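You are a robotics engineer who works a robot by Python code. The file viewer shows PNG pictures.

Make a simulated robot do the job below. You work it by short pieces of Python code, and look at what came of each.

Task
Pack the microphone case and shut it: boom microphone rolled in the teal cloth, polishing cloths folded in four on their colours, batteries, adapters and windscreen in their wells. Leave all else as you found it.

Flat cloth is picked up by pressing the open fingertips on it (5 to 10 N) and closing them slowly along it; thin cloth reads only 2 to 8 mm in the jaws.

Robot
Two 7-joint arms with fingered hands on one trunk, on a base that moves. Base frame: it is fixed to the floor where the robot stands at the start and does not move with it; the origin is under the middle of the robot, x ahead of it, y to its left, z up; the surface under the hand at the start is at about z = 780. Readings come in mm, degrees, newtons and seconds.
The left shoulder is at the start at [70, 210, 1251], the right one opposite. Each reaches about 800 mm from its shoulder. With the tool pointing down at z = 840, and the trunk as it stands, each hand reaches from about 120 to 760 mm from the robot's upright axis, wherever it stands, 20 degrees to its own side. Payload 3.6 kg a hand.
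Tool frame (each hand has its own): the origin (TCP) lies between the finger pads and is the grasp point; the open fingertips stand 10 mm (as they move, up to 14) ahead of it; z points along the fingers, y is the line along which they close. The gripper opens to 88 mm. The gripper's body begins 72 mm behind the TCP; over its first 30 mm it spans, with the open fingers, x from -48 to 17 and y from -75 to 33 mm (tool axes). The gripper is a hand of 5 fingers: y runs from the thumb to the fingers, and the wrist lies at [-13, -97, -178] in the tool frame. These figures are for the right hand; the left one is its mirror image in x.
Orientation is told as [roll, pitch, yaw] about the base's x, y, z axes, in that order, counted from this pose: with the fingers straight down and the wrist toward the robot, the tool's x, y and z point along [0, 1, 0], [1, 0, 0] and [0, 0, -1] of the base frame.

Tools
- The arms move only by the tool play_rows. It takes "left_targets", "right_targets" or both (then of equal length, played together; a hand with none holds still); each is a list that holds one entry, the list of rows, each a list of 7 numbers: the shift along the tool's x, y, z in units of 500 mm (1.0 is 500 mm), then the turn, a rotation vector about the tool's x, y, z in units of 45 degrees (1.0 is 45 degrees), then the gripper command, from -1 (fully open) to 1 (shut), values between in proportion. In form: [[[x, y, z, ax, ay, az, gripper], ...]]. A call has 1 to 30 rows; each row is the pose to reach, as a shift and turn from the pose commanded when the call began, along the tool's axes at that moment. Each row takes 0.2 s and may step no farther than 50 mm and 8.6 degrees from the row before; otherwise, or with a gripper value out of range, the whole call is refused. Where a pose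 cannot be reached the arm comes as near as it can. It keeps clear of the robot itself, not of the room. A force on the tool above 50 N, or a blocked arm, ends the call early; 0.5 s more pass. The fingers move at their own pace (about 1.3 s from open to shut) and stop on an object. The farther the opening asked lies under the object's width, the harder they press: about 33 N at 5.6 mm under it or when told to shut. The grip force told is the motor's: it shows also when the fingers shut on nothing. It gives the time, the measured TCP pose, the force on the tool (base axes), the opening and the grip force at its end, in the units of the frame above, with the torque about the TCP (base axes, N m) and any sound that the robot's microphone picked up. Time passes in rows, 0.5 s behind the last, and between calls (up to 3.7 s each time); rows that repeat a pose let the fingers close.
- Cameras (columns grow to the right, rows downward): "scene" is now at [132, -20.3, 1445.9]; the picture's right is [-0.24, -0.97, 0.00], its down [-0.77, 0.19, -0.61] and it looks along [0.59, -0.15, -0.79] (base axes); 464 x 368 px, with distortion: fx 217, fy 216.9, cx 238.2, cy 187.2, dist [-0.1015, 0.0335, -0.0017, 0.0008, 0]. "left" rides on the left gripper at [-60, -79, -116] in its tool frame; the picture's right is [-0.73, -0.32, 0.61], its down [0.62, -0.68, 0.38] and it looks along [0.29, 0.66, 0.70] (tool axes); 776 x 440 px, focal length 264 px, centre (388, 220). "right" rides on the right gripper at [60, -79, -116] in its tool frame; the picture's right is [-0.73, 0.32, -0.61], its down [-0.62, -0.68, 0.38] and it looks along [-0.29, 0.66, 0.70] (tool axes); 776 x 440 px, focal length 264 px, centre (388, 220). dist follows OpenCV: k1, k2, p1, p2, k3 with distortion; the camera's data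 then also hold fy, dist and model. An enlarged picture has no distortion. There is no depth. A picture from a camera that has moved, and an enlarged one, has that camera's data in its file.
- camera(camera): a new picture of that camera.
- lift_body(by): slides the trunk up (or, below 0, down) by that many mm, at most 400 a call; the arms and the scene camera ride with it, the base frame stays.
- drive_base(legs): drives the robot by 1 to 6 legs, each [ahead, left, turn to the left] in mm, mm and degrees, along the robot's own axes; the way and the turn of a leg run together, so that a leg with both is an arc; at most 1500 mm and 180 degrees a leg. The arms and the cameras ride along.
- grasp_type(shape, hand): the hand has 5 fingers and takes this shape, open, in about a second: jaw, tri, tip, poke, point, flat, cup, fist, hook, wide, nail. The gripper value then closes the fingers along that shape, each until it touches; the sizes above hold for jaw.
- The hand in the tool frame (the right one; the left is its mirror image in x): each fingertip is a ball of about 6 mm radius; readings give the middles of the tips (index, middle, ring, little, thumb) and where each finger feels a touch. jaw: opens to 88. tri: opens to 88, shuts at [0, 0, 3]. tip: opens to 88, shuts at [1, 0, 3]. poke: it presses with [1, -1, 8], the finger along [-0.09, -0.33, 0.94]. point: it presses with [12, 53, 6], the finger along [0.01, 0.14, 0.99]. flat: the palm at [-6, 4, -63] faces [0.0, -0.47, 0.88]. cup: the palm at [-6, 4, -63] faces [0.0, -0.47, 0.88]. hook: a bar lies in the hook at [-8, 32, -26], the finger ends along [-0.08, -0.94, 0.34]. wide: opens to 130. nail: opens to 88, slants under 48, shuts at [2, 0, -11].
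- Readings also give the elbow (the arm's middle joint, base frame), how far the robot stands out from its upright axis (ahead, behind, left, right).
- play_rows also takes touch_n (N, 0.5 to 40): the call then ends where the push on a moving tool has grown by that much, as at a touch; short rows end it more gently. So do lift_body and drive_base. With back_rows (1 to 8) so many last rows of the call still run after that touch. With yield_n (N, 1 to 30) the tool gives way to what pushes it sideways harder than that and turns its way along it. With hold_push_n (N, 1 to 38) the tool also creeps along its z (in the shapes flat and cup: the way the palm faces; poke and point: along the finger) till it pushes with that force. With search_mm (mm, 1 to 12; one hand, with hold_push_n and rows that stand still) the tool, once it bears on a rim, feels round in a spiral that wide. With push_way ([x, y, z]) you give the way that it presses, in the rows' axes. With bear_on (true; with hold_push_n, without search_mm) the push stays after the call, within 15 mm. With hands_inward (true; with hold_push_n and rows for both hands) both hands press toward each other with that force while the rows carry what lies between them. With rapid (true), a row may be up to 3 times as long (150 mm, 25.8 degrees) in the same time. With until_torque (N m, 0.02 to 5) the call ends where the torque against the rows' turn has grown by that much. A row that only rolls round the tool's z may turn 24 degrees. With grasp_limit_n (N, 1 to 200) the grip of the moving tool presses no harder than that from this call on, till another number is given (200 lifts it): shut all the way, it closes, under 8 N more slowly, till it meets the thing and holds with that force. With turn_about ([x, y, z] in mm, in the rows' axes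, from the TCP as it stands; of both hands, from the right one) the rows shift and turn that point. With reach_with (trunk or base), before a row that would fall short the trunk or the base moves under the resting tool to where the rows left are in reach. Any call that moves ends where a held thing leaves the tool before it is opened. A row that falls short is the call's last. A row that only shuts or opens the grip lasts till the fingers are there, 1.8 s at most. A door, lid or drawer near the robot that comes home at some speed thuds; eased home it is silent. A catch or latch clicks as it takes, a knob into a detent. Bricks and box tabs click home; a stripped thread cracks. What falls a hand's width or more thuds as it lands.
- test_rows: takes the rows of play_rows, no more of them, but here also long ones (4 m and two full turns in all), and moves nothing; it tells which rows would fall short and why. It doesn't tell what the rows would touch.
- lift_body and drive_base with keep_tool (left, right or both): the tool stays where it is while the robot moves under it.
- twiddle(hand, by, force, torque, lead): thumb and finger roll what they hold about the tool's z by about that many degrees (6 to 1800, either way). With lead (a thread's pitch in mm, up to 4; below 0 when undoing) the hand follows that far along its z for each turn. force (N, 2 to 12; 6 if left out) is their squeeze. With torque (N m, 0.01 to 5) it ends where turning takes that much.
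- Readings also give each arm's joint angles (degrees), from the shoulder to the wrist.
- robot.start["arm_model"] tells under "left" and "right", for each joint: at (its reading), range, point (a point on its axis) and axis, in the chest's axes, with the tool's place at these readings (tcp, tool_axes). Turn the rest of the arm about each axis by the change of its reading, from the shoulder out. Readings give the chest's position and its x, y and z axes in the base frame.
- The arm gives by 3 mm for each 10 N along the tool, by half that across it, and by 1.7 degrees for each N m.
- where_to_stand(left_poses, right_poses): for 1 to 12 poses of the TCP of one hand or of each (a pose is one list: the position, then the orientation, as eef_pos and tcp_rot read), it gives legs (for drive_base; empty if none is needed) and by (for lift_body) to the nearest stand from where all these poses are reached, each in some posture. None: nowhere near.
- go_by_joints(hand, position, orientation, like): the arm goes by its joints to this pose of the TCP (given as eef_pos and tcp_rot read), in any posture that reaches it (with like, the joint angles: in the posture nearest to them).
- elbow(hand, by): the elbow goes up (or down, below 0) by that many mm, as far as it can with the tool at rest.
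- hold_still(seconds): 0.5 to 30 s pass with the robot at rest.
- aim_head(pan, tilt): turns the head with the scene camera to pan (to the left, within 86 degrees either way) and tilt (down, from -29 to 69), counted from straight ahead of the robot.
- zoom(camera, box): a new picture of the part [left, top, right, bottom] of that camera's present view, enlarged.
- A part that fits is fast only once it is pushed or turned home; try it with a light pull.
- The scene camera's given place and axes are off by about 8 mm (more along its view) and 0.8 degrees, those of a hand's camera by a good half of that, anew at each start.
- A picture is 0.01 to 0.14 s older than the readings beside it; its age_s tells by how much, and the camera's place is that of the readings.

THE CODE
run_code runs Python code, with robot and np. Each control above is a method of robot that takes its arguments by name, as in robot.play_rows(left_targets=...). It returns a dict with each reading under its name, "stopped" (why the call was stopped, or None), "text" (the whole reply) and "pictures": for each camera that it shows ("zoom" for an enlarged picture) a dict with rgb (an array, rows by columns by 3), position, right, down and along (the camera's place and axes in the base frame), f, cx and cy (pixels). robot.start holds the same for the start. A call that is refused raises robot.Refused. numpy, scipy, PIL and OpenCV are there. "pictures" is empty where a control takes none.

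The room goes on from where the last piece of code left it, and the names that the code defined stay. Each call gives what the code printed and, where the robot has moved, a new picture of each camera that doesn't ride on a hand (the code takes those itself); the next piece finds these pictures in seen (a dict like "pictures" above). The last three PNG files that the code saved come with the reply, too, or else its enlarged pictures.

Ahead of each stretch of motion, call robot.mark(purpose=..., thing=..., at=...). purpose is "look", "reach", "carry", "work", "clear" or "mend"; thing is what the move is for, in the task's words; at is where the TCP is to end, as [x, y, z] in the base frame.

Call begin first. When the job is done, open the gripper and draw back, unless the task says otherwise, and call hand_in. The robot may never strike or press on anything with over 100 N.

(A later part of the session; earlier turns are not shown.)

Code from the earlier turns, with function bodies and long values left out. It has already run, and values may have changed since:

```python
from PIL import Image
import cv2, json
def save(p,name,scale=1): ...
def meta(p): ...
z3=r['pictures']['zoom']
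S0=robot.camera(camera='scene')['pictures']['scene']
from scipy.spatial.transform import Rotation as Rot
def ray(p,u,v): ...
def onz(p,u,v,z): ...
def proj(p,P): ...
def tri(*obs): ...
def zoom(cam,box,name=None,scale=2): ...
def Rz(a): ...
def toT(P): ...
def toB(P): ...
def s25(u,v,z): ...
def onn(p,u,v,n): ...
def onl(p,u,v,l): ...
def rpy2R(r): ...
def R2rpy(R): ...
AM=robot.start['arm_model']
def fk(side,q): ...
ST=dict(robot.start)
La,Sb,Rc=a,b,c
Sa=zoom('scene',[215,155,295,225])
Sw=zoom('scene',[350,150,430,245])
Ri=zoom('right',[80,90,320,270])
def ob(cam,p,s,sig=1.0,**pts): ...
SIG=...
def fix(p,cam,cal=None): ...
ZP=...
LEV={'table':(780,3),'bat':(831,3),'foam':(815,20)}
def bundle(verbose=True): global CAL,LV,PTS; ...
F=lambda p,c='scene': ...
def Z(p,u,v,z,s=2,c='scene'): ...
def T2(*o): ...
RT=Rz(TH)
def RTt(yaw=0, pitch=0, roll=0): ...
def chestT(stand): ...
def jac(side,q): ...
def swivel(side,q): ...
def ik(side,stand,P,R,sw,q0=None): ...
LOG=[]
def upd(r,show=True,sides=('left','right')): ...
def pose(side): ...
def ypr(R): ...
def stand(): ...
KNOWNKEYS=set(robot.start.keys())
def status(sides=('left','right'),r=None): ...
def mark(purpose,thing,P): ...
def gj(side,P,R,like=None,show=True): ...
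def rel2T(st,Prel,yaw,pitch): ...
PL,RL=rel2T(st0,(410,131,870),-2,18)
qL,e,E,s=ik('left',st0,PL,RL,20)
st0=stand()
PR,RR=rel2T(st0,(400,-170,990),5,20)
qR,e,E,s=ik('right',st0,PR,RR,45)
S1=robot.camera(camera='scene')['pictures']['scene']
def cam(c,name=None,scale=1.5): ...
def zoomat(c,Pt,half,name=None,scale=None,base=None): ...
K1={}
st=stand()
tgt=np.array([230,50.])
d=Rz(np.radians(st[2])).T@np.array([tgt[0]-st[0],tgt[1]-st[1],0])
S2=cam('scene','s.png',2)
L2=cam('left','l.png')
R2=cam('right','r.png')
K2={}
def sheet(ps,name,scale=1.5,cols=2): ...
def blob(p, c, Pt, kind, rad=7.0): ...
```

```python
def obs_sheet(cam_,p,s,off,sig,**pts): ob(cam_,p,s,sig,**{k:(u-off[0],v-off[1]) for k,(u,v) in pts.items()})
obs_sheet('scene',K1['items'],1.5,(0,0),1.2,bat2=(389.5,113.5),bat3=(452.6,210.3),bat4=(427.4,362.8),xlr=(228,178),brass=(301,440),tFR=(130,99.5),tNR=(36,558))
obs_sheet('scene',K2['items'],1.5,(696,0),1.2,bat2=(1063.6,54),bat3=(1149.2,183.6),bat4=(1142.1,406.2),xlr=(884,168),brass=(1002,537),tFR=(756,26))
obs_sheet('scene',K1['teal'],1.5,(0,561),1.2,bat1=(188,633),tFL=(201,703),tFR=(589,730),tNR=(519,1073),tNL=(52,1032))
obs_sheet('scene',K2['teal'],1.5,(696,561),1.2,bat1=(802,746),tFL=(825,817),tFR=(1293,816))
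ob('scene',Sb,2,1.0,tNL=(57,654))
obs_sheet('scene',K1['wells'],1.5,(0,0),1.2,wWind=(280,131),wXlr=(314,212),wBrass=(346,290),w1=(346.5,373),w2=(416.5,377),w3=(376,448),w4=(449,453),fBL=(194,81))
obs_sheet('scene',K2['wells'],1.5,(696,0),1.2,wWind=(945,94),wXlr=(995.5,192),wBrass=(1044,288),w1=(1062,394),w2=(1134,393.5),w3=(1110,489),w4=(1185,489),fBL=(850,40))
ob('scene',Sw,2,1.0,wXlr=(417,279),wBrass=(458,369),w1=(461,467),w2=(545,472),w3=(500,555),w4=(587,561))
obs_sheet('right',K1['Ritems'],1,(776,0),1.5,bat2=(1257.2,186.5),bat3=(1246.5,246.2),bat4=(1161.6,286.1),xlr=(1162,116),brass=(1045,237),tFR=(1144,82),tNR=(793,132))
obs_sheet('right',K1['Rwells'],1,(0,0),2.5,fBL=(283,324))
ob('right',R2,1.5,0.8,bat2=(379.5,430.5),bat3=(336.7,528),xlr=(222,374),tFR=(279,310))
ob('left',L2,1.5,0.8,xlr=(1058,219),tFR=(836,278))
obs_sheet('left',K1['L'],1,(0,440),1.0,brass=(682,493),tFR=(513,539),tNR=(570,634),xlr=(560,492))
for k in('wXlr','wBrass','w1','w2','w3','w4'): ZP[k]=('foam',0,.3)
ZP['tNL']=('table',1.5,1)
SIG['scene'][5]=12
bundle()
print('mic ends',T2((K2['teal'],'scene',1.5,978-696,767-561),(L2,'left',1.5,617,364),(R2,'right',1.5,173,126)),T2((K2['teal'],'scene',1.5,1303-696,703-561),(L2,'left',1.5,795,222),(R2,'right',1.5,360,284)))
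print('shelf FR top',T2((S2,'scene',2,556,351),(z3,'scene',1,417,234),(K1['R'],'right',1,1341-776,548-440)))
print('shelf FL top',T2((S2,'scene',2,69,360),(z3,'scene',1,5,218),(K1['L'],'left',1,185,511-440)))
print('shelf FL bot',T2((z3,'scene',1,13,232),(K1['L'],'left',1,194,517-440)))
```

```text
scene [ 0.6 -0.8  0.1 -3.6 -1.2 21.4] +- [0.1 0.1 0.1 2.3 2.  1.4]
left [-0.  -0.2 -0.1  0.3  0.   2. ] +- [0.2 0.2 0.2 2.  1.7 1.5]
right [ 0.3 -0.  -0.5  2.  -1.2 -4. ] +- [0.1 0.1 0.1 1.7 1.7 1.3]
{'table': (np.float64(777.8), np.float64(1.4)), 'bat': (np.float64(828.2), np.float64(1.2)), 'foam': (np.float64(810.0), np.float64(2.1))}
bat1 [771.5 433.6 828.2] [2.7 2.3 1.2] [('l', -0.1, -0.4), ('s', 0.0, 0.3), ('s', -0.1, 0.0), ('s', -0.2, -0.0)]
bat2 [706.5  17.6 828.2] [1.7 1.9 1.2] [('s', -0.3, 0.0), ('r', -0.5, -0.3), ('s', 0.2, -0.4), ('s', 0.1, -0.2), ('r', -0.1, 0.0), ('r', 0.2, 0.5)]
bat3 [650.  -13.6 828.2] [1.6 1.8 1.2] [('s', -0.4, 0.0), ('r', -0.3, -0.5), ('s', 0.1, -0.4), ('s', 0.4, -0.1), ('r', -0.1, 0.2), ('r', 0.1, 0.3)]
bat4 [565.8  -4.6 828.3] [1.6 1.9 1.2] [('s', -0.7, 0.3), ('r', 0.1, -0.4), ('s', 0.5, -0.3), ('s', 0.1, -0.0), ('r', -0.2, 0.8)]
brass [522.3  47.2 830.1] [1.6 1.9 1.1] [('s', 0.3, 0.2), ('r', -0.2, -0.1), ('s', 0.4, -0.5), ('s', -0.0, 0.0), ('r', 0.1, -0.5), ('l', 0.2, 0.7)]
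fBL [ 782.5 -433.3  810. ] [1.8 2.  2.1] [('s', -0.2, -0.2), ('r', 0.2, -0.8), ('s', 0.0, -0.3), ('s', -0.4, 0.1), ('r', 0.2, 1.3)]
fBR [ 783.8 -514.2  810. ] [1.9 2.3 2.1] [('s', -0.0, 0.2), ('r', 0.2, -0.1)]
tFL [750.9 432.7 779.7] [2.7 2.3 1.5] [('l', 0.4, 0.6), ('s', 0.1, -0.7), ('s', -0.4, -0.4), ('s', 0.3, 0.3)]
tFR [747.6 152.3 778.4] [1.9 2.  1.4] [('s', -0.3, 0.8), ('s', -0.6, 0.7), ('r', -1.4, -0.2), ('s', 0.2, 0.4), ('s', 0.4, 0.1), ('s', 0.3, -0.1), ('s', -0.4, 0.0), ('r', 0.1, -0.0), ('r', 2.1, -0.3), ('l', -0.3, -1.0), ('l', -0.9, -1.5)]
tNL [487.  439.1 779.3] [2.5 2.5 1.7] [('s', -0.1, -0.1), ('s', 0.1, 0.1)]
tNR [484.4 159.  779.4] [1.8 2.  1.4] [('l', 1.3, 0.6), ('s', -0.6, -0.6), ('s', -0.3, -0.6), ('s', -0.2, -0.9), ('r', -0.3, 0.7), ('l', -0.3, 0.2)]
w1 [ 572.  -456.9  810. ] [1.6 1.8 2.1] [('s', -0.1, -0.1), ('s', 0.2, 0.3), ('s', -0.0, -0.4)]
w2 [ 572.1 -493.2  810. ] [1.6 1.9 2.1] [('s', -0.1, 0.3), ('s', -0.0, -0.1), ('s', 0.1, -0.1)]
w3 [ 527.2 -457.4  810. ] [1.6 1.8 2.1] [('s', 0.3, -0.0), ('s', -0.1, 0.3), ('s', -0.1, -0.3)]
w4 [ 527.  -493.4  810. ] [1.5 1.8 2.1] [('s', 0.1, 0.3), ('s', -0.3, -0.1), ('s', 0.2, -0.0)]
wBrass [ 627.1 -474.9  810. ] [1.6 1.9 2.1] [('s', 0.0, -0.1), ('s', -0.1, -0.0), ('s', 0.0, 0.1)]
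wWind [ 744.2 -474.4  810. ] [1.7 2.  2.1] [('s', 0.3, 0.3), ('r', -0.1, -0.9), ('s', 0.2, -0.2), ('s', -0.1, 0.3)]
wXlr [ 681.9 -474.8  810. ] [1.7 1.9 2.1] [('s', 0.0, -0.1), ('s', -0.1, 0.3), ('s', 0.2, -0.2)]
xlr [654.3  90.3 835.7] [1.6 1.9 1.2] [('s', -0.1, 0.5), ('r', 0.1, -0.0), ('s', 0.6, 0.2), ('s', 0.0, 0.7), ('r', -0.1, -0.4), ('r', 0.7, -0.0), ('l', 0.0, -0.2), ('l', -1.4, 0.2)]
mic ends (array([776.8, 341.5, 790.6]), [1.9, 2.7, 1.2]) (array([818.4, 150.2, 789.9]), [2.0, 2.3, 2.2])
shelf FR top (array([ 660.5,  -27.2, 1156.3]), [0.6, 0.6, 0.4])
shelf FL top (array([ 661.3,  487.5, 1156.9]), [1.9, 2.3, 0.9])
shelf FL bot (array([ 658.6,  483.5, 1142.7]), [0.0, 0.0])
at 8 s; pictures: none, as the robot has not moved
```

```python
from scipy.spatial.transform import Slerp
from scipy.ndimage import gaussian_filter1d
GW={'left':88.,'right':88.}; GMAX={'left':88.,'right':88.}
def W(P=None,R=None,w=None): return (None if P is None else np.array(P,float),R,w)
def build(paths,v=35,om=7,gv=14,blend=0.5,hold=0,ramp=2.0):
    sides=list(paths);n=len(paths[sides[0]]);K={}
    for s in sides:
        P,R=pose(s);ks=[(P,R,GW[s])]
        for (p,r,w) in paths[s]:
            ks.append((ks[-1][0] if p is None else p,ks[-1][1] if r is None else r,ks[-1][2] if w is None else w))
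        K[s]=ks
    vs=np.broadcast_to(v,(n,))
    c=[max(max(np.linalg.norm(K[s][i+1][0]-K[s][i][0])/vs[i],np.degrees(Rot.from_matrix(K[s][i].__getitem__(1).T@K[s][i+1][1]).magnitude())/om,abs(K[s][i+1][2]-K[s][i][2])/gv,1e-3) for s in sides) for i in range(n)]
    S=np.r_[0,np.cumsum(c)];tot=S[-1]
    rp=min(ramp,tot); N=int(np.ceil(tot+rp-1e-6)); tt=np.linspace(0,N,N*20+1)
    vel=np.minimum(1,np.minimum(tt,N-tt)/max(rp,1e-3))+1e-6; ss=np.r_[0,np.cumsum((vel[1:]+vel[:-1])/2)];ss=ss/ss[-1]*tot
    out={}
    for s in sides:
        Ps=np.array([k[0] for k in K[s]]);dens=np.stack([np.interp(ss,S,Ps[:,j]) for j in range(3)],1)
        if blend>0 and n>1:
            d2=gaussian_filter1d(dens,blend*20,axis=0,mode='nearest'); a=np.clip(np.minimum(tt,N-tt)/(2*blend),0,1)[:,None]; dens=a*d2+(1-a)*dens
        sl=Slerp(S,Rot.from_matrix(np.array([k[1] for k in K[s]])));idx=np.arange(1,N+1)*20
        Rs=sl(np.clip(ss[idx],0,tot)).as_matrix();ws=np.interp(ss[idx],S,[k[2] for k in K[s]])
        out[s]=[(dens[i],R,w) for i,R,w in zip(idx,Rs,ws)]; out[s]+= [out[s][-1]]*hold
    return out
def torows(s,traj,base=None):
    P0,R0=base or pose(s)
    return [[*map(float,R0.T@(P-P0)/500),*map(float,Rot.from_matrix(R0.T@R).as_rotvec(degrees=True)/45),float(np.clip(1-2*w/GMAX[s],-1,1))] for P,R,w in traj]
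def predict(s,traj):
    q=np.array(ST[s+'_joint angles'],float);c,Rc_=chestT(stand());rg=np.array(AM[s]['range']);out=[]
    p0,Rm0,_=fk(s,q);P0,R0=pose(s);off=Rc_.T@(P0-c)-p0
    for P,R,w in traj:
        for it in range(4):
            p,Rm,pts=fk(s,q);e=np.r_[Rc_.T@(P-c)-off-p,200*Rot.from_matrix(Rc_.T@R@Rm.T).as_rotvec()]
            J=jac(s,q);J[3:]*=200
            for k in range(2):
                dq=np.degrees(J.T@np.linalg.solve(J@J.T+25*np.eye(6),e));bad=((q+dq<rg[:,0])|(q+dq>rg[:,1]))
                if not bad.any(): break
                J[:,bad]=0
            q=np.clip(q+dq,rg[:,0],rg[:,1])
        out.append(np.r_[c+Rc_@fk(s,q)[2][3],swivel(s,q),np.linalg.norm(e),q])
    return np.array(out)
def play(tr,dry=False,show=True,**kw):
    N=len(next(iter(tr.values())))
    if dry:
        t=robot.test_rows(**{s+'_targets':[torows(s,tr[s][:30])] for s in tr}); print(N,'rows;',t['text'].split('\nleft fingertips')[0].split('\nright fingertips')[0] if 'short' in t['text'] else 'reach ok')
        if 'right hand would fall short' in t: print('R:',t['right hand would fall short'])
        for s in tr:
            o=predict(s,tr[s]); print(' ',s,'elbow l range',o[:,1].min().round(),o[:,1].max().round(),'end elb',o[-1,:3].round(),'sw',o[-1,3].round(),'maxerr',o[:,4].max().round(1),'q',o[-1,5:].round())
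        return t
    for i in range(0,N,30):
        r=robot.play_rows(**{s+'_targets':[torows(s,tr[s][i:i+30])] for s in tr},**kw)
        for s in tr: GW[s]=tr[s][min(i+29,N-1)][2]
        upd(r,show and (i+30>=N or bool(r['stopped'])),tuple(tr))
        if r['stopped']: break
    return r
def go(left=None,right=None,v=35,om=7,gv=14,blend=0.5,hold=0,ramp=2.0,dry=False,show=True,**kw):
    paths={s:p for s,p in(('left',left),('right',right)) if p is not None}
    return play(build(paths,v,om,gv,blend,hold,ramp),dry,show,**kw)
def tips(s):
    P,R=pose(s); return P+np.array(ST[s+'_fingertips'])@R.T
ZT=778.
MIC=np.array([797.8,245.5,788.5])
wp=[W((770,248,860),RTt(12,8),55),W((797.8,245.5,815),RTt(12,5),50)]
go(left=wp,dry=True)
mark('reach','boom microphone',(797.8,245.5,792))
r=go(left=wp)
print(ST['left_fingertips']);print(r['text'])
cam('left','l.png');zoomat('scene',(760,250,790),55,'s.png')
```

```text
9 rows; reach ok
  left elbow l range 292.0 344.0 end elb [ 401.  292. 1035.] sw 17.0 maxerr 0.0 q [ 25.   2. -30.  64.  -8. -49.  34.]
  extra {"left joints allow a turn about the tool's z of": [80.0, -60.0]}
 t=11.6 L P [795.7 245.6 814.6] ypr [12.   5.2  0.1] w 50.1 gf 0.1 F [ 0.4 -0.4 -0.3] elb [ 405.  314. 1038.] sw 29 q [28, 7, -40, 66, -4, -50, 42]
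[[-4.7, 30.8, 4.1], [9.3, 31.7, 3.2], [23.0, 32.4, 0.1], [36.5, 33.0, -10.7], [-0.3, -32.1, 1.9]]
time_s: 11.6
left_eef_pos: [832.4, -22.5, 814.6]
left_tcp_rot: [0.1, -5.2, -6.7]
left_wrist_force: [0.3, -0.5, -0.3]
left_torque: [0.0, 0.0, 0.01]
left_gripper_width: 50.1
left_finger_force: 0.1
left_shape: jaw
left_fingertips: [[-4.7, 30.8, 4.1], [9.3, 31.7, 3.2], [23.0, 32.4, 0.1], [36.5, 33.0, -10.7], [-0.3, -32.1, 1.9]]
left_joint angles: [28.1, 7.3, -39.8, 65.5, -4.1, -49.5, 42.1]
left_elbow: [484.1, 168.1, 1038.2]
right_eef_pos: [610.9, -249.7, 990.3]
right_tcp_rot: [0.1, -19.8, -1.0]
right_wrist_force: [0.0, 0.3, 0.5]
right_torque: [-0.01, 0.0, 0.02]
right_gripper_width: 87.6
right_finger_force: 0.0
right_shape: jaw
right_fingertips: [[5.7, 48.8, 1.9], [-8.7, 50.7, 2.7], [-23.2, 50.6, 0.2], [-35.8, 47.8, -16.2], [0.0, -49.9, 0.7]]
right_joint angles: [-11.1, 40.5, -25.6, 141.9, -8.4, -66.2, 46.1]
right_elbow: [237.2, -440.0, 1059.5]
left joints allow a turn about the tool's z of: [80.0, -60.0]
trunk travel left (down, up): [-837.0, 103.0]
robot x, y, heading: [229.8, -36.1, -5.7]
stands out: [653.0, 267.0, 306.0, 475.0]
chest position: [231.7, -37.7, 1300.5]
chest axes: [[0.9951, -0.0994, -0.0019], [0.0994, 0.9951, 0.0006], [0.0018, -0.0008, 1.0]]
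head pan, tilt: [-14.1, 52.2]
at 12 s; pictures: scene, l.png, s.png
```

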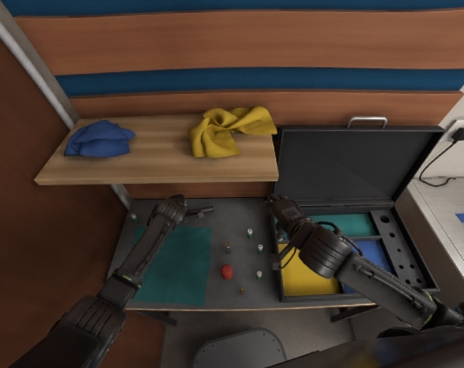

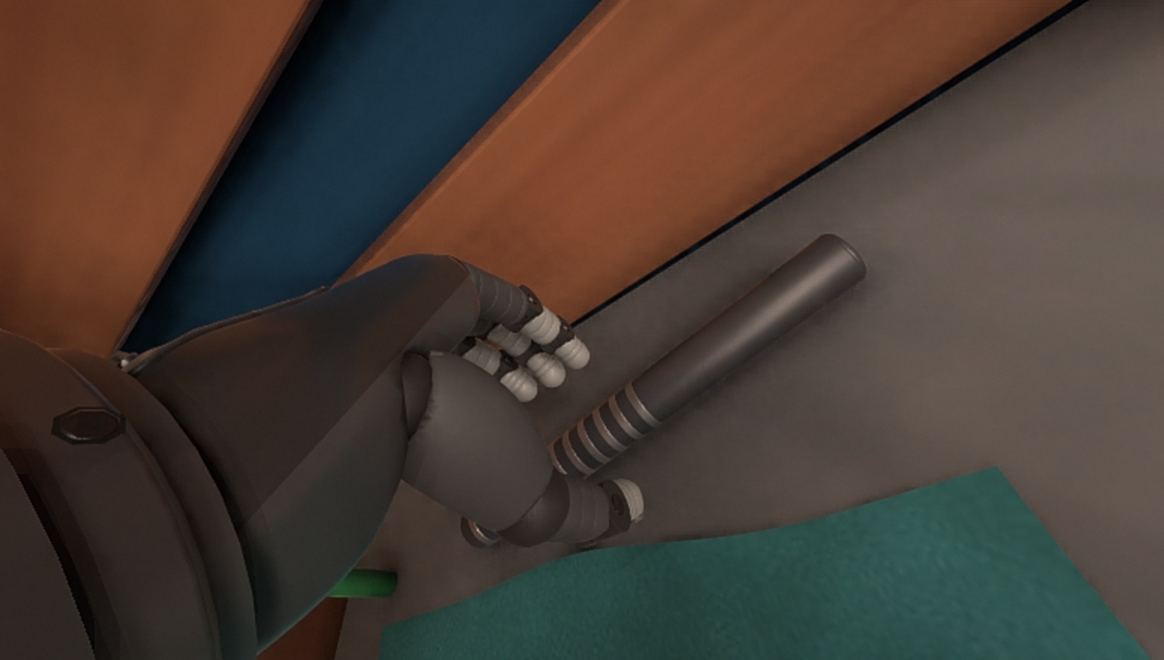

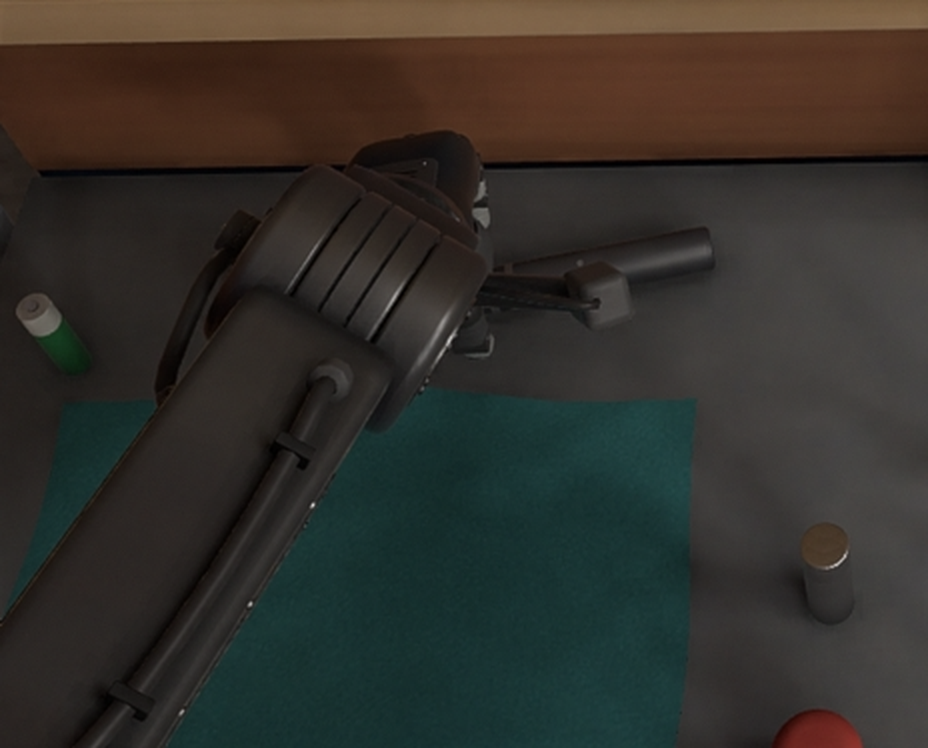

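```python
KNOWNKEYS|={"left joints allow a turn about the tool's z of","right joints allow a turn about the tool's z of"}
r=go(left=[W((798,245.5,786),RTt(12,4))],v=5,ramp=1,touch_n=3)
print(tips('left').round(1))
```

```text
STOPPED: stopped in row 7 (left hand): the force on the tool changed by as much as was asked; the commanded pose now lies on the row's line, as far along as the tool got
  extra {'left_touch': [None, None, None, None, [-3.6, -36.0, 9.5]], 'stopped in row 7 (left hand)': "the force on the tool changed by as much as was asked; the commanded pose now lies on the row's line, as far along as the tool got"}
 t=13.7 L P [799.  245.  792.3] ypr [12.   3.9  0.1] w 52.2 gf 0.1 F [-0.1  0.4  1.2] elb [ 415.  303. 1044.] sw 28 q [30, 5, -40, 58, -4, -45, 42]
[[830.3 246.9 790.3]
 [828.2 260.7 791.3]
 [825.9 274.2 794.4]
 [822.9 287.4 805.3]
 [767.8 238.6 787.6]]
at 14 s; pictures: scene
```

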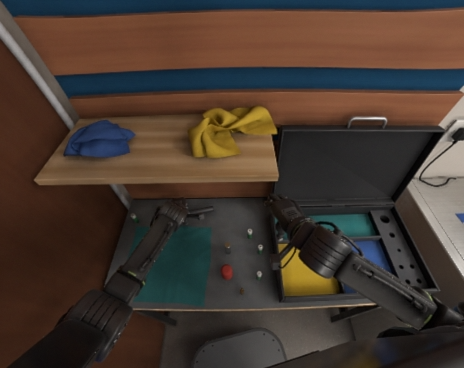

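```python
ZT=780.2; LEV['table']=(780.2,0.5); KNOWNKEYS|={'left_touch','right_touch'}
def upd(r,show=True,sides=('left','right')):
    for s in('left','right'): ST.pop(s+'_touch',None)
    for k,v in r.items():
        if k!='pictures': ST[k]=v
    LOG.append({k:v for k,v in r.items() if k!='pictures'})
    if show:
        status(sides,{k:v for k,v in r.items() if not k.startswith('stopped in')})
        for s in sides:
            if s+'_touch' in r: print('   touch',s,r[s+'_touch'])
    return r
P,R=pose('left')
r=go(left=[W(P+[-0.5,0,0.8],RTt(12,2),0)],gv=16,hold=2,grasp_limit_n=15)
print(ST['left_fingertips'])
cam('left','l.png')
```

```text
extra {'left_mean force': [0.32, -0.16, 0.3], 'right_mean force': [-0.14, -0.28, -0.02]}
 t=15.5 L P [796.9 244.9 792.6] ypr [12.   2.4  0.1] w 21.7 gf 15.6 F [1.6 0.  0.7] elb [ 419.  306. 1048.] sw 28 q [30, 5, -40, 57, -2, -46, 41]
   touch left [[-4.2, 14.0, 3.5], [8.9, 13.4, 2.9], [22.8, 12.7, 0.8], None, [-0.9, -7.1, 1.1]]
[[-3.8, 17.1, 3.1], [9.8, 16.9, 3.6], [22.9, 18.6, -0.3], [36.3, 13.2, -9.9], [-0.9, -10.8, 1.2]]
at 16 s; pictures: scene, l.png
```

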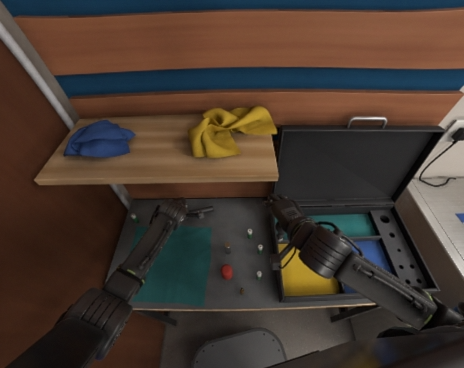

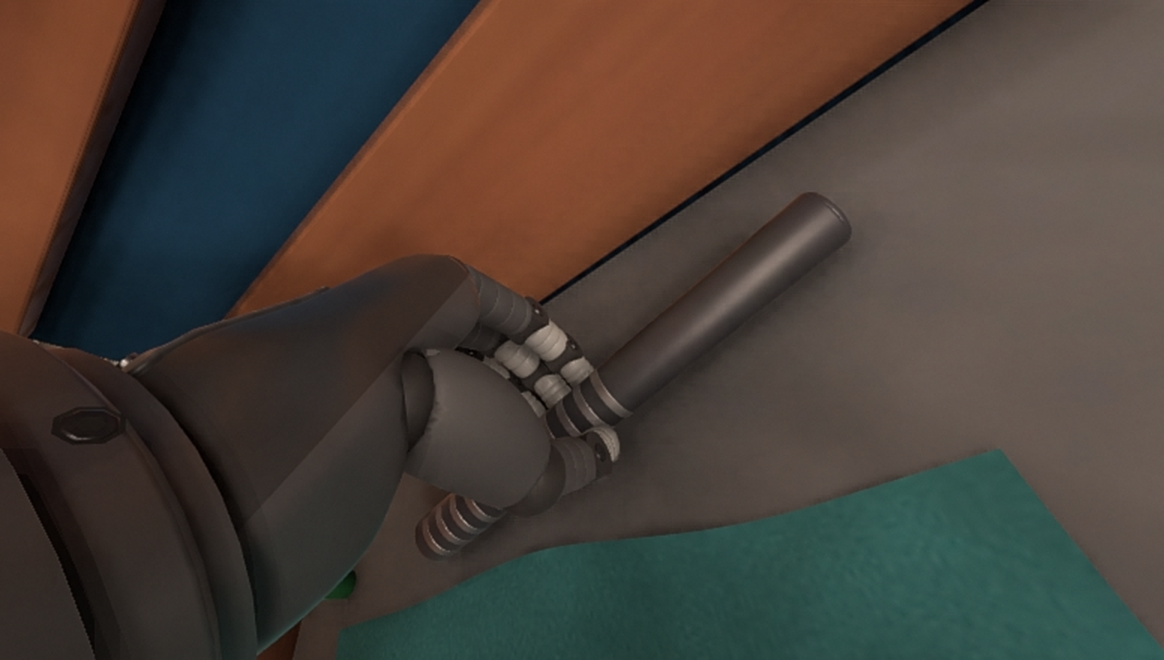

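```python
Lp=cam('left')
e1=Z(Lp,828,216,790.5,1.5,'left');e2=Z(Lp,438,540,790.5,1.5,'left');print(e1,e2,np.degrees(np.arctan2(e1[0]-e2[0],e2[1]-e1[1])))
print('near edge',[Z(K1['teal'],u,v-561,781,1.5).round() for u,v in[(52,1032),(190,1028),(300,1043),(410,1050),(519,1073)]])
wp=[W((795,247,815)),W((690,280,835),RTt(4,4)),W((583,297,815),RTt(0,3))]
go(left=wp,dry=True)
mark('carry','boom microphone',(583,297,794))
r=go(left=wp,v=30)
Lp=cam('left','l.png');zoomat('scene',(620,290,790),70,'s.png')
```

```text
[820.3 148.4 790.5] [771.6 336.7 790.5] 14.51083181290344
near edge [array([486., 438., 781.]), array([495., 357., 781.]), array([491., 290., 781.]), array([492., 224., 781.]), array([483., 158., 781.])]
9 rows; reach ok
  left elbow l range 312.0 434.0 end elb [ 216.  434. 1049.] sw 50.0 maxerr 0.0 q [ -4.  38. -36. 111.   4. -49.  38.]
 t=18.2 L P [582.7 298.  816.3] ypr [ 0.2  2.7 -0.3] w 20.6 gf 15.2 F [-0.8  0.6 -2.1] elb [ 218.  433. 1049.] sw 50 q [-4, 38, -36, 111, 4, -49, 38]
   touch left [[-4.4, 14.3, 2.8], [8.5, 12.8, 3.3], [23.5, 11.7, -0.3], None, [-1.5, -8.2, 1.6]]
at 18 s; pictures: scene, l.png, s.png
```

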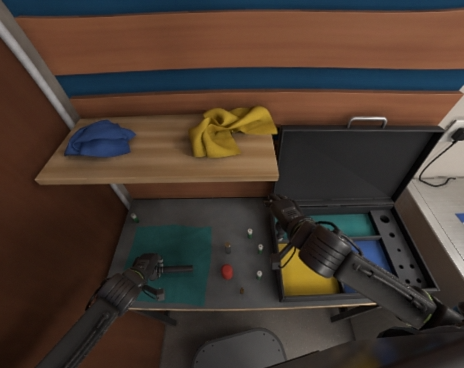

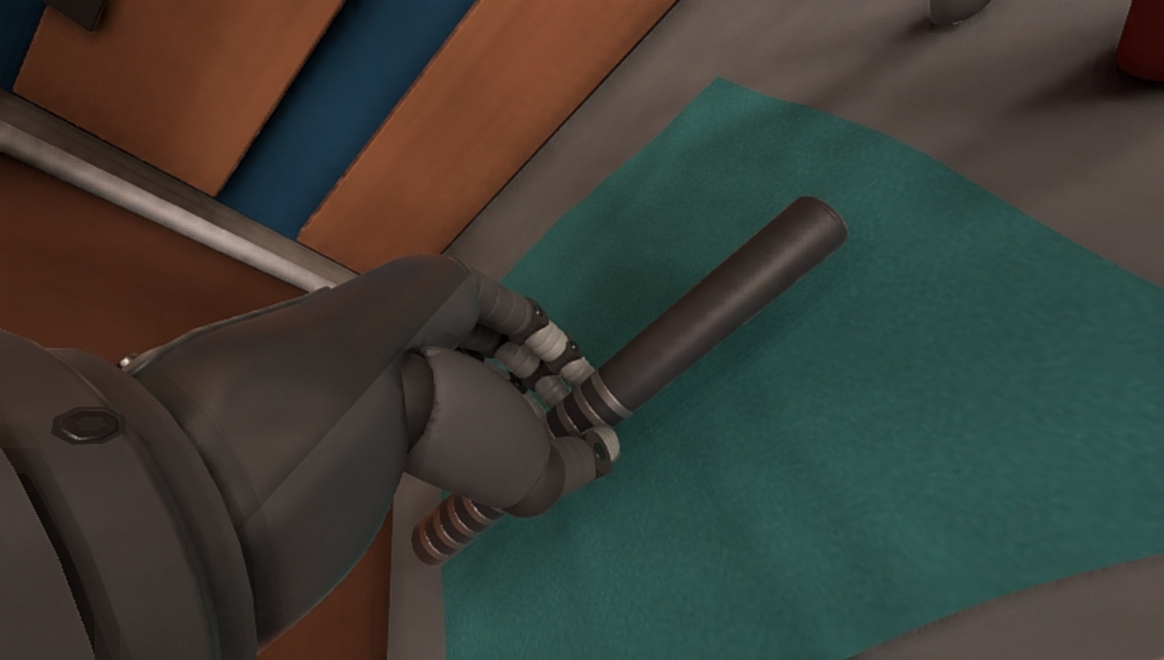

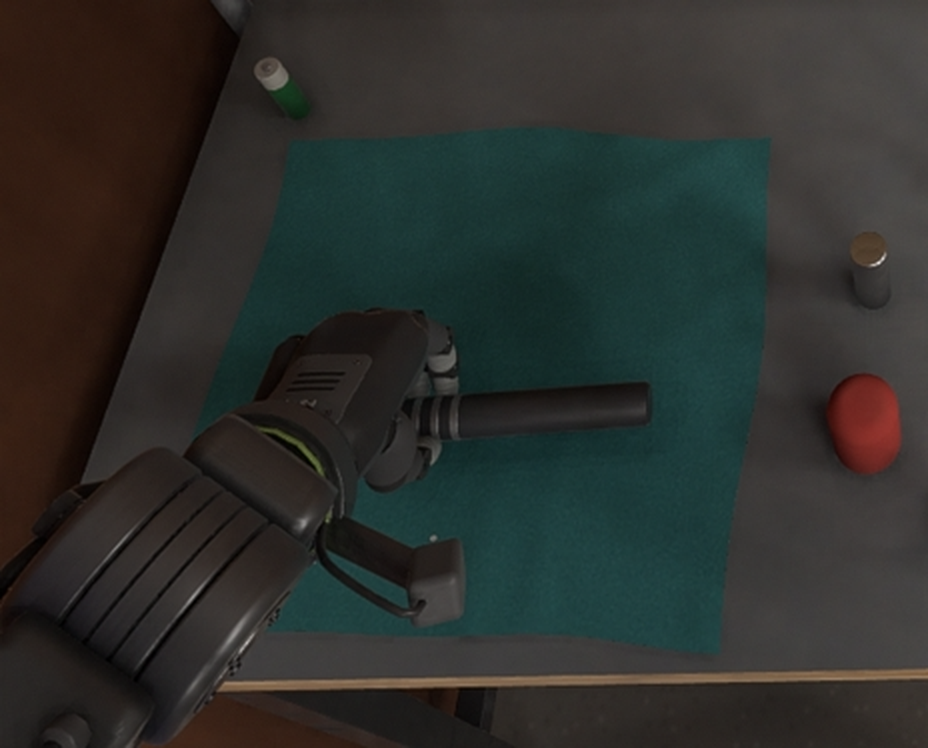

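```python
print(ST['stands out'])
upd(robot.elbow(hand='left',by=-50),sides=('left',))
print(ST['stands out'])
# wall: trim post seen from two places
S3=cam('scene','s.png',2)
a=Z(S0,410,797,0,2.5);print('post foot',a, T2((S0,'scene',2.5,410,797),(S1,'scene',2,331,639)))
for (u,v) in[(0,605),(100,650),(300,748)]: print([toT(onl(fix(S0,'scene'),u/2.5,v/2.5,l) @ RT.T).round() if 0 else onl(fix(S0,'scene'),u/2.5,v/2.5,l).round() for l in(490,510)])
Lp=cam('left');Sp=zoomat('scene',(620,290,790),70)
print('mic right end',T2((Lp,'left',1.5,823,218),(Sp,'scene',2,647,403)))
save(Lp,'l.png',1.5);save(Sp,'a.png',2)
```

```text
[459.0, 267.0, 464.0, 474.0]
 t=19.6 L P [582.9 298.  815.9] ypr [ 0.2  2.6 -0.3] w 20.6 gf 15.0 F [-0.8 -0.3 -1.6] elb [ 186.  301. 1002.] sw 15 q [-16, 12, -9, 110, 9, -53, 0]
   touch left [[-4.2, 14.2, 3.5], [9.1, 13.3, 3.2], [23.5, 13.1, -0.3], None, [-1.0, -8.3, 1.0]]
[459.0, 267.0, 326.0, 474.0]
post foot [248.7 493.3  -0. ] (array([ 320.5,  815.6, -989.9]), [0.3, 0.3])
[array([ 255.,  490., 1077.]), array([ 260.,  510., 1062.])]
[array([255., 490., 979.]), array([260., 510., 960.])]
[array([250., 490., 576.]), array([255., 510., 539.])]
mic right end (array([586.4, 198.3, 812.2]), [0.0, 0.0])
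at 20 s; pictures: scene, s.png, l.png, a.png
```

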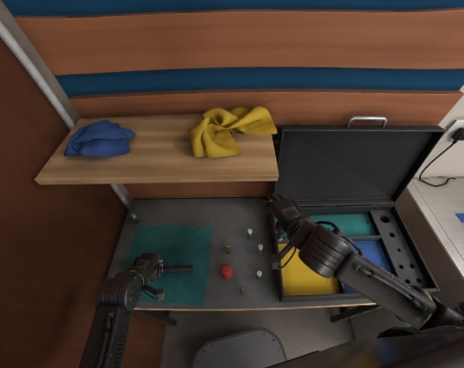

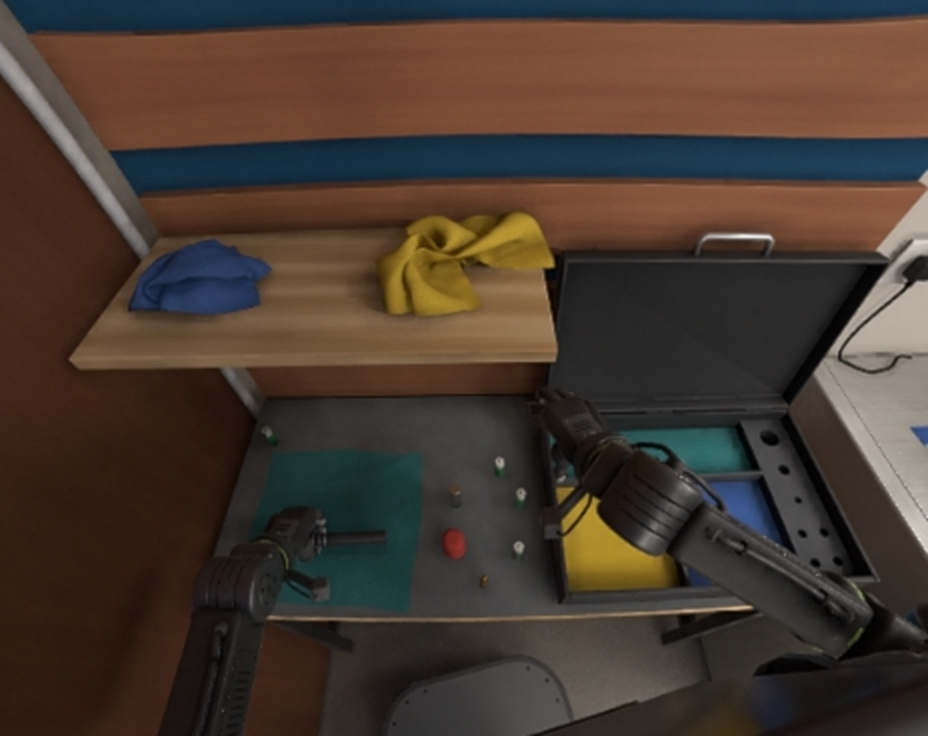

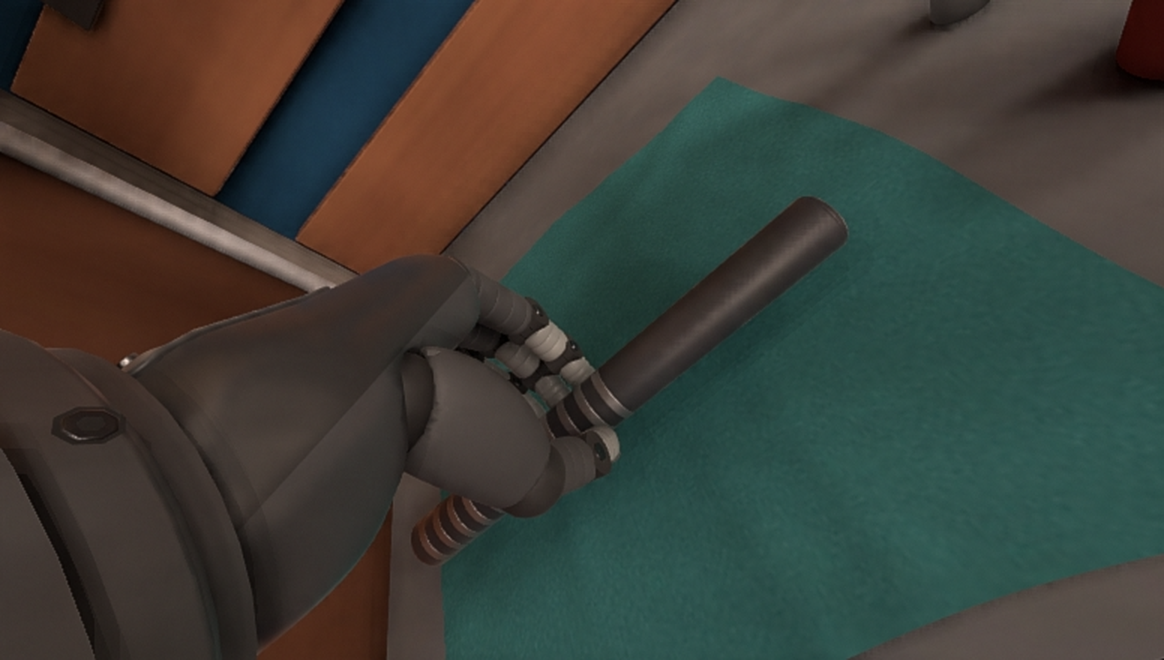

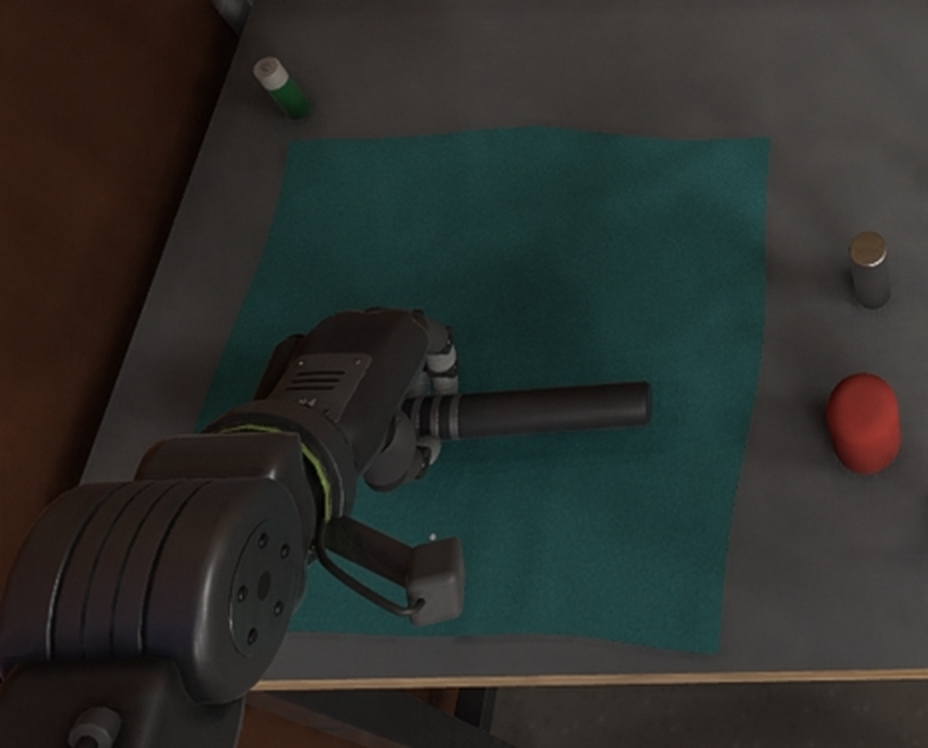

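```python
ELB=405
_play=play
def play(tr,dry=False,show=True,guard=True,**kw):
    if not dry and guard and 'left' in tr:
        o=predict('left',tr['left'][::2]+tr['left'][-1:])
        if o[:,1].max()>ELB: raise RuntimeError(f'left elbow would reach l={o[:,1].max():.0f}')
    return _play(tr,dry,show,**kw)
mark('carry','boom microphone',(596,297,794))
r=go(left=[W((596,297,803),RTt(-1,2.5)),W((596,297,791))],v=[10,4],ramp=1,touch_n=3)
print(tips('left').round(1))
Lp=cam('left','l.png')
```

```text
STOPPED: stopped in row 6 (left hand): the force on the tool changed by as much as was asked; the commanded pose now lies on the row's line, as far along as the tool got
 t=21.7 L P [596.1 296.6 792.4] ypr [-0.9  2.4 -0.3] w 20.5 gf 14.9 F [0.1 0.3 0.2] elb [ 200.  318. 1001.] sw 18 q [-12, 14, -13, 104, 10, -49, 2]
   touch left [[-4.3, 13.5, 3.1], [9.5, 13.0, 3.1], [22.7, 13.1, 0.7], None, [-0.5, -7.1, 1.1]]
[[613.2 292.5 790. ]
 [612.4 305.4 789.7]
 [614.5 319.  792.2]
 [609.4 332.7 802.7]
 [585.4 296.6 791.9]]
at 22 s; pictures: scene, l.png
```

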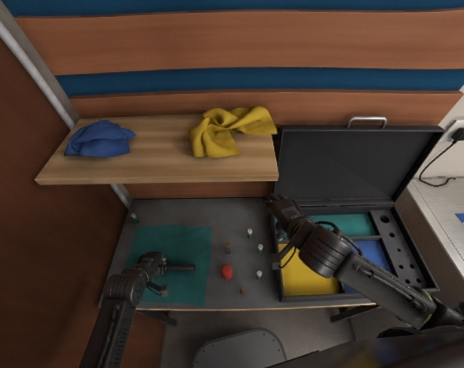

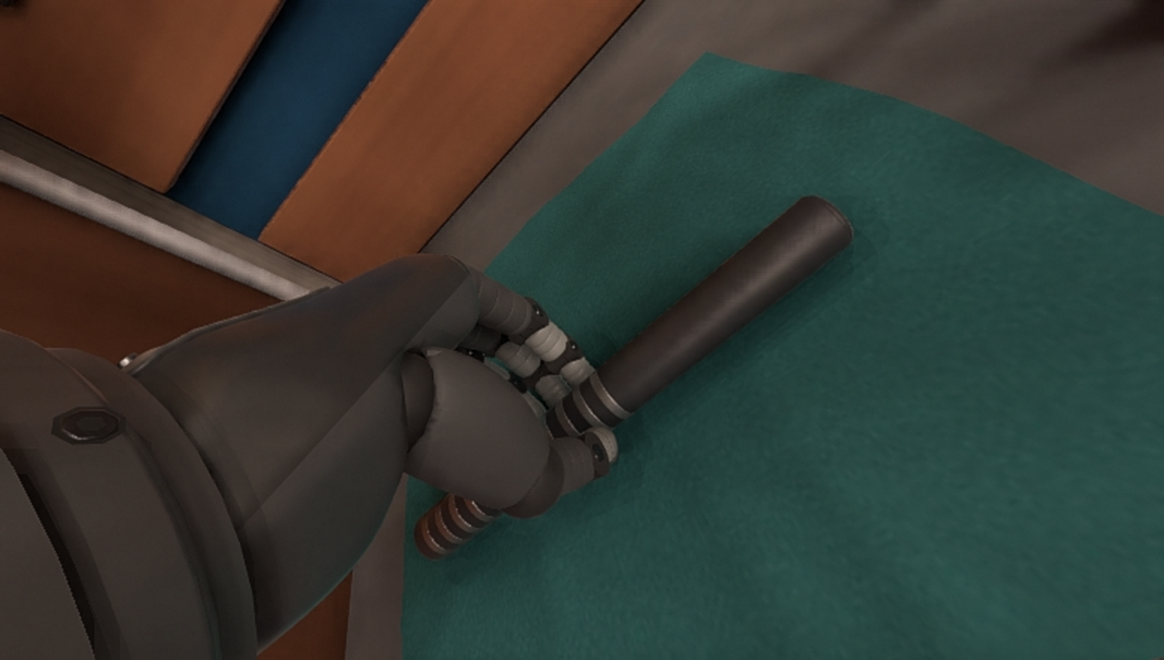

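```python
P,R=pose('left')
wl=[W(P+[0,0,1.5],None,36),W(P+[-2,0,32],None,36),W((530,360,835),RTt(2,3),34),W((520,372,806),RTt(2,2),34)]
P2,R2_=pose('right')
wr=[W(P2+[-4,3,-1],None,80),W(P2+[-25,25,-8],RTt(18,19),70),W((535,185,880),RTt(18,6),34),W((520,215,806),RTt(16,2),34)]
tr=build({'left':wl,'right':wr},v=35,gv=8)
t=play(tr,dry=True)
o=predict('right',tr['right']);print(o.round(0)[::2])
```

```text
18 rows; reach ok
  left elbow l range 319.0 364.0 end elb [ 130.  364. 1036.] sw 42.0 maxerr 0.0 q [-26.  25.  -2. 113.  21. -46.   1.]
  right elbow l range -338.0 -99.0 end elb [322. -99. 997.] sw -10.0 maxerr 0.0 q [ -5.  -6. -56.  91. -40. -70.  58.]
[[ 369. -338. 1058.   43.    0.  -11.   40.  -26.  142.   -8.  -67.   46.]
 [ 368. -338. 1057.   43.    0.  -11.   40.  -26.  142.   -8.  -67.   46.]
 [ 366. -336. 1056.   42.    0.  -11.   40.  -26.  142.   -9.  -67.   46.]
 [ 357. -317. 1042.   35.    0.  -11.   36.  -31.  142.  -14.  -69.   45.]
 [ 347. -266. 1014.   18.    0.   -9.   25.  -41.  137.  -23.  -74.   43.]
 [ 336. -214.  999.    6.    0.   -8.   15.  -48.  129.  -30.  -77.   44.]
 [ 327. -165.  993.   -2.    0.   -7.    6.  -53.  119.  -35.  -78.   46.]
 [ 321. -125.  994.   -8.    0.   -6.   -1.  -56.  106.  -38.  -76.   50.]
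 [ 321. -103.  996.  -10.    0.   -5.   -5.  -56.   93.  -39.  -71.   57.]]
at 22 s; pictures: scene
```

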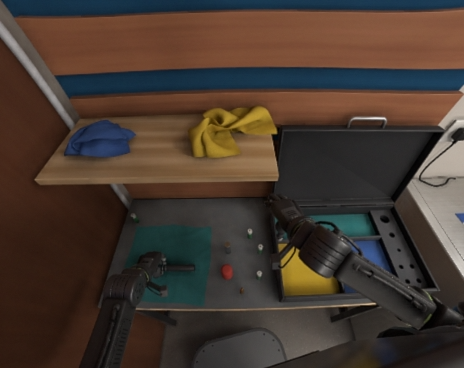

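```python
mark('reach','teal cloth',(520,372,791))
r=play(tr)
Lp=cam('left','l.png');Rp=cam('right','r.png');Sp=zoomat('scene',(600,290,790),80,'s.png')
print(tips('left').round(1));print(tips('right').round(1))
```

```text
t=26.8 L P [520.5 372.2 807.8] ypr [2.  2.2 0.1] w 34.6 gf 0.0 F [ 0.2 -0.2  0.3] elb [ 129.  365. 1039.] sw 42 q [-26, 25, -3, 113, 20, -45, 1]
 t=26.8 R P [518.4 215.4 805.5] ypr [16.2  2.4 -0.1] w 34.8 gf 0.0 F [-0.5 -0.2 -0.4] elb [ 356. -113.  994.] sw 1 q [2, -2, -64, 90, -35, -74, 65]
[[544.1 367.9 805.9]
 [543.2 381.8 805.5]
 [543.8 396.2 809. ]
 [543.6 409.6 818.4]
 [495.7 371.5 802.8]]
[[539.3 226.7 803.4]
 [543.4 213.2 803.2]
 [547.6 200.8 806.4]
 [551.5 188.6 816.9]
 [495.5 208.4 802.2]]
at 27 s; pictures: scene, l.png, r.png, s.png
```

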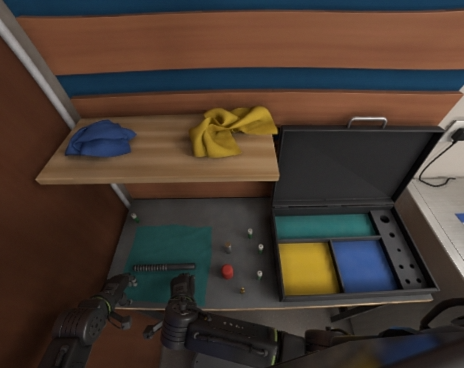

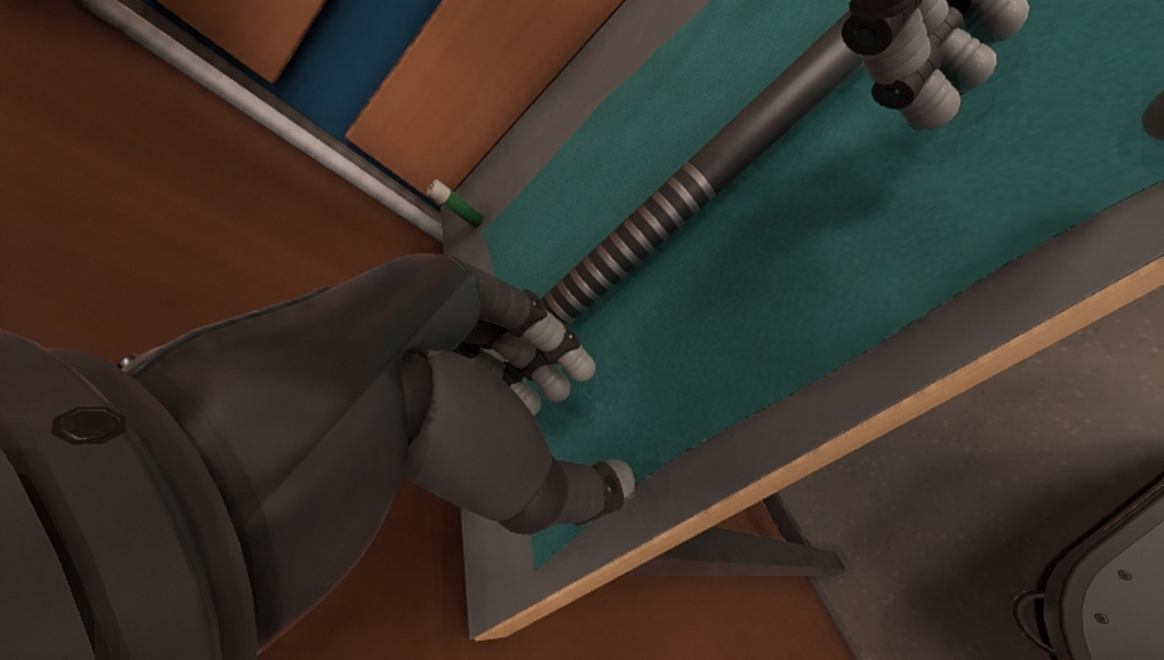

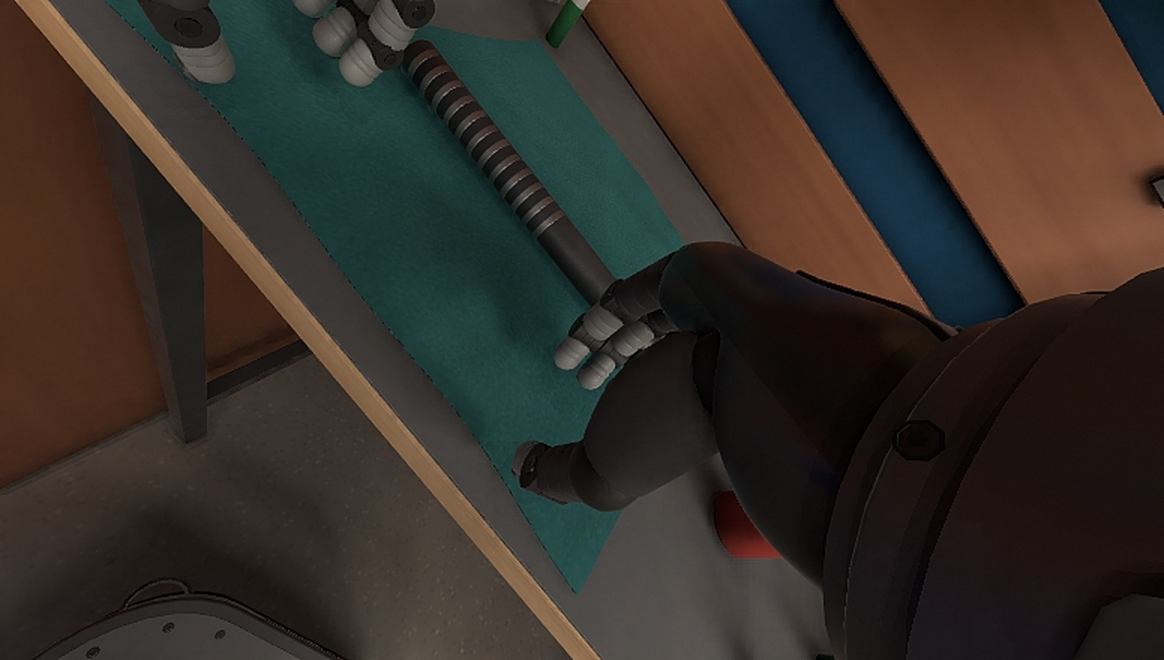

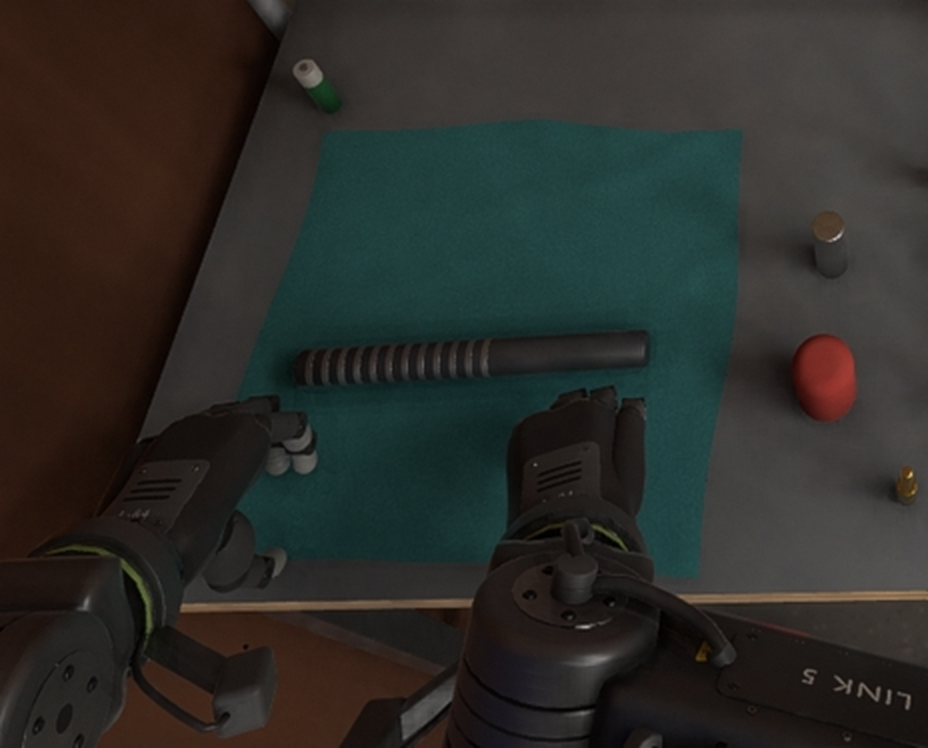

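```python
print('mic',Z(Sp,297,370,791),Z(Sp,648,347,791))
print('edge L',[Z(Lp,u,v,781,1.5,'left').round() for u,v in[(535,570),(640,482),(705,440),(900,330),(1100,220)]])
print('edge R',[Z(Rp,u,v,781,1.5,'right').round() for u,v in[(200,95),(330,255),(480,447),(540,538),(578,594)]])
```

```text
mic [590.6 398.8 791. ] [600.9 196.7 791. ]
edge L [array([487., 438., 781.]), array([495., 378., 781.]), array([496., 348., 781.]), array([493., 279., 781.]), array([491., 230., 781.])]
edge R [array([496., 382., 781.]), array([496., 314., 781.]), array([494., 225., 781.]), array([489., 184., 781.]), array([487., 159., 781.])]
at 27 s; pictures: none, as the robot has not moved
```

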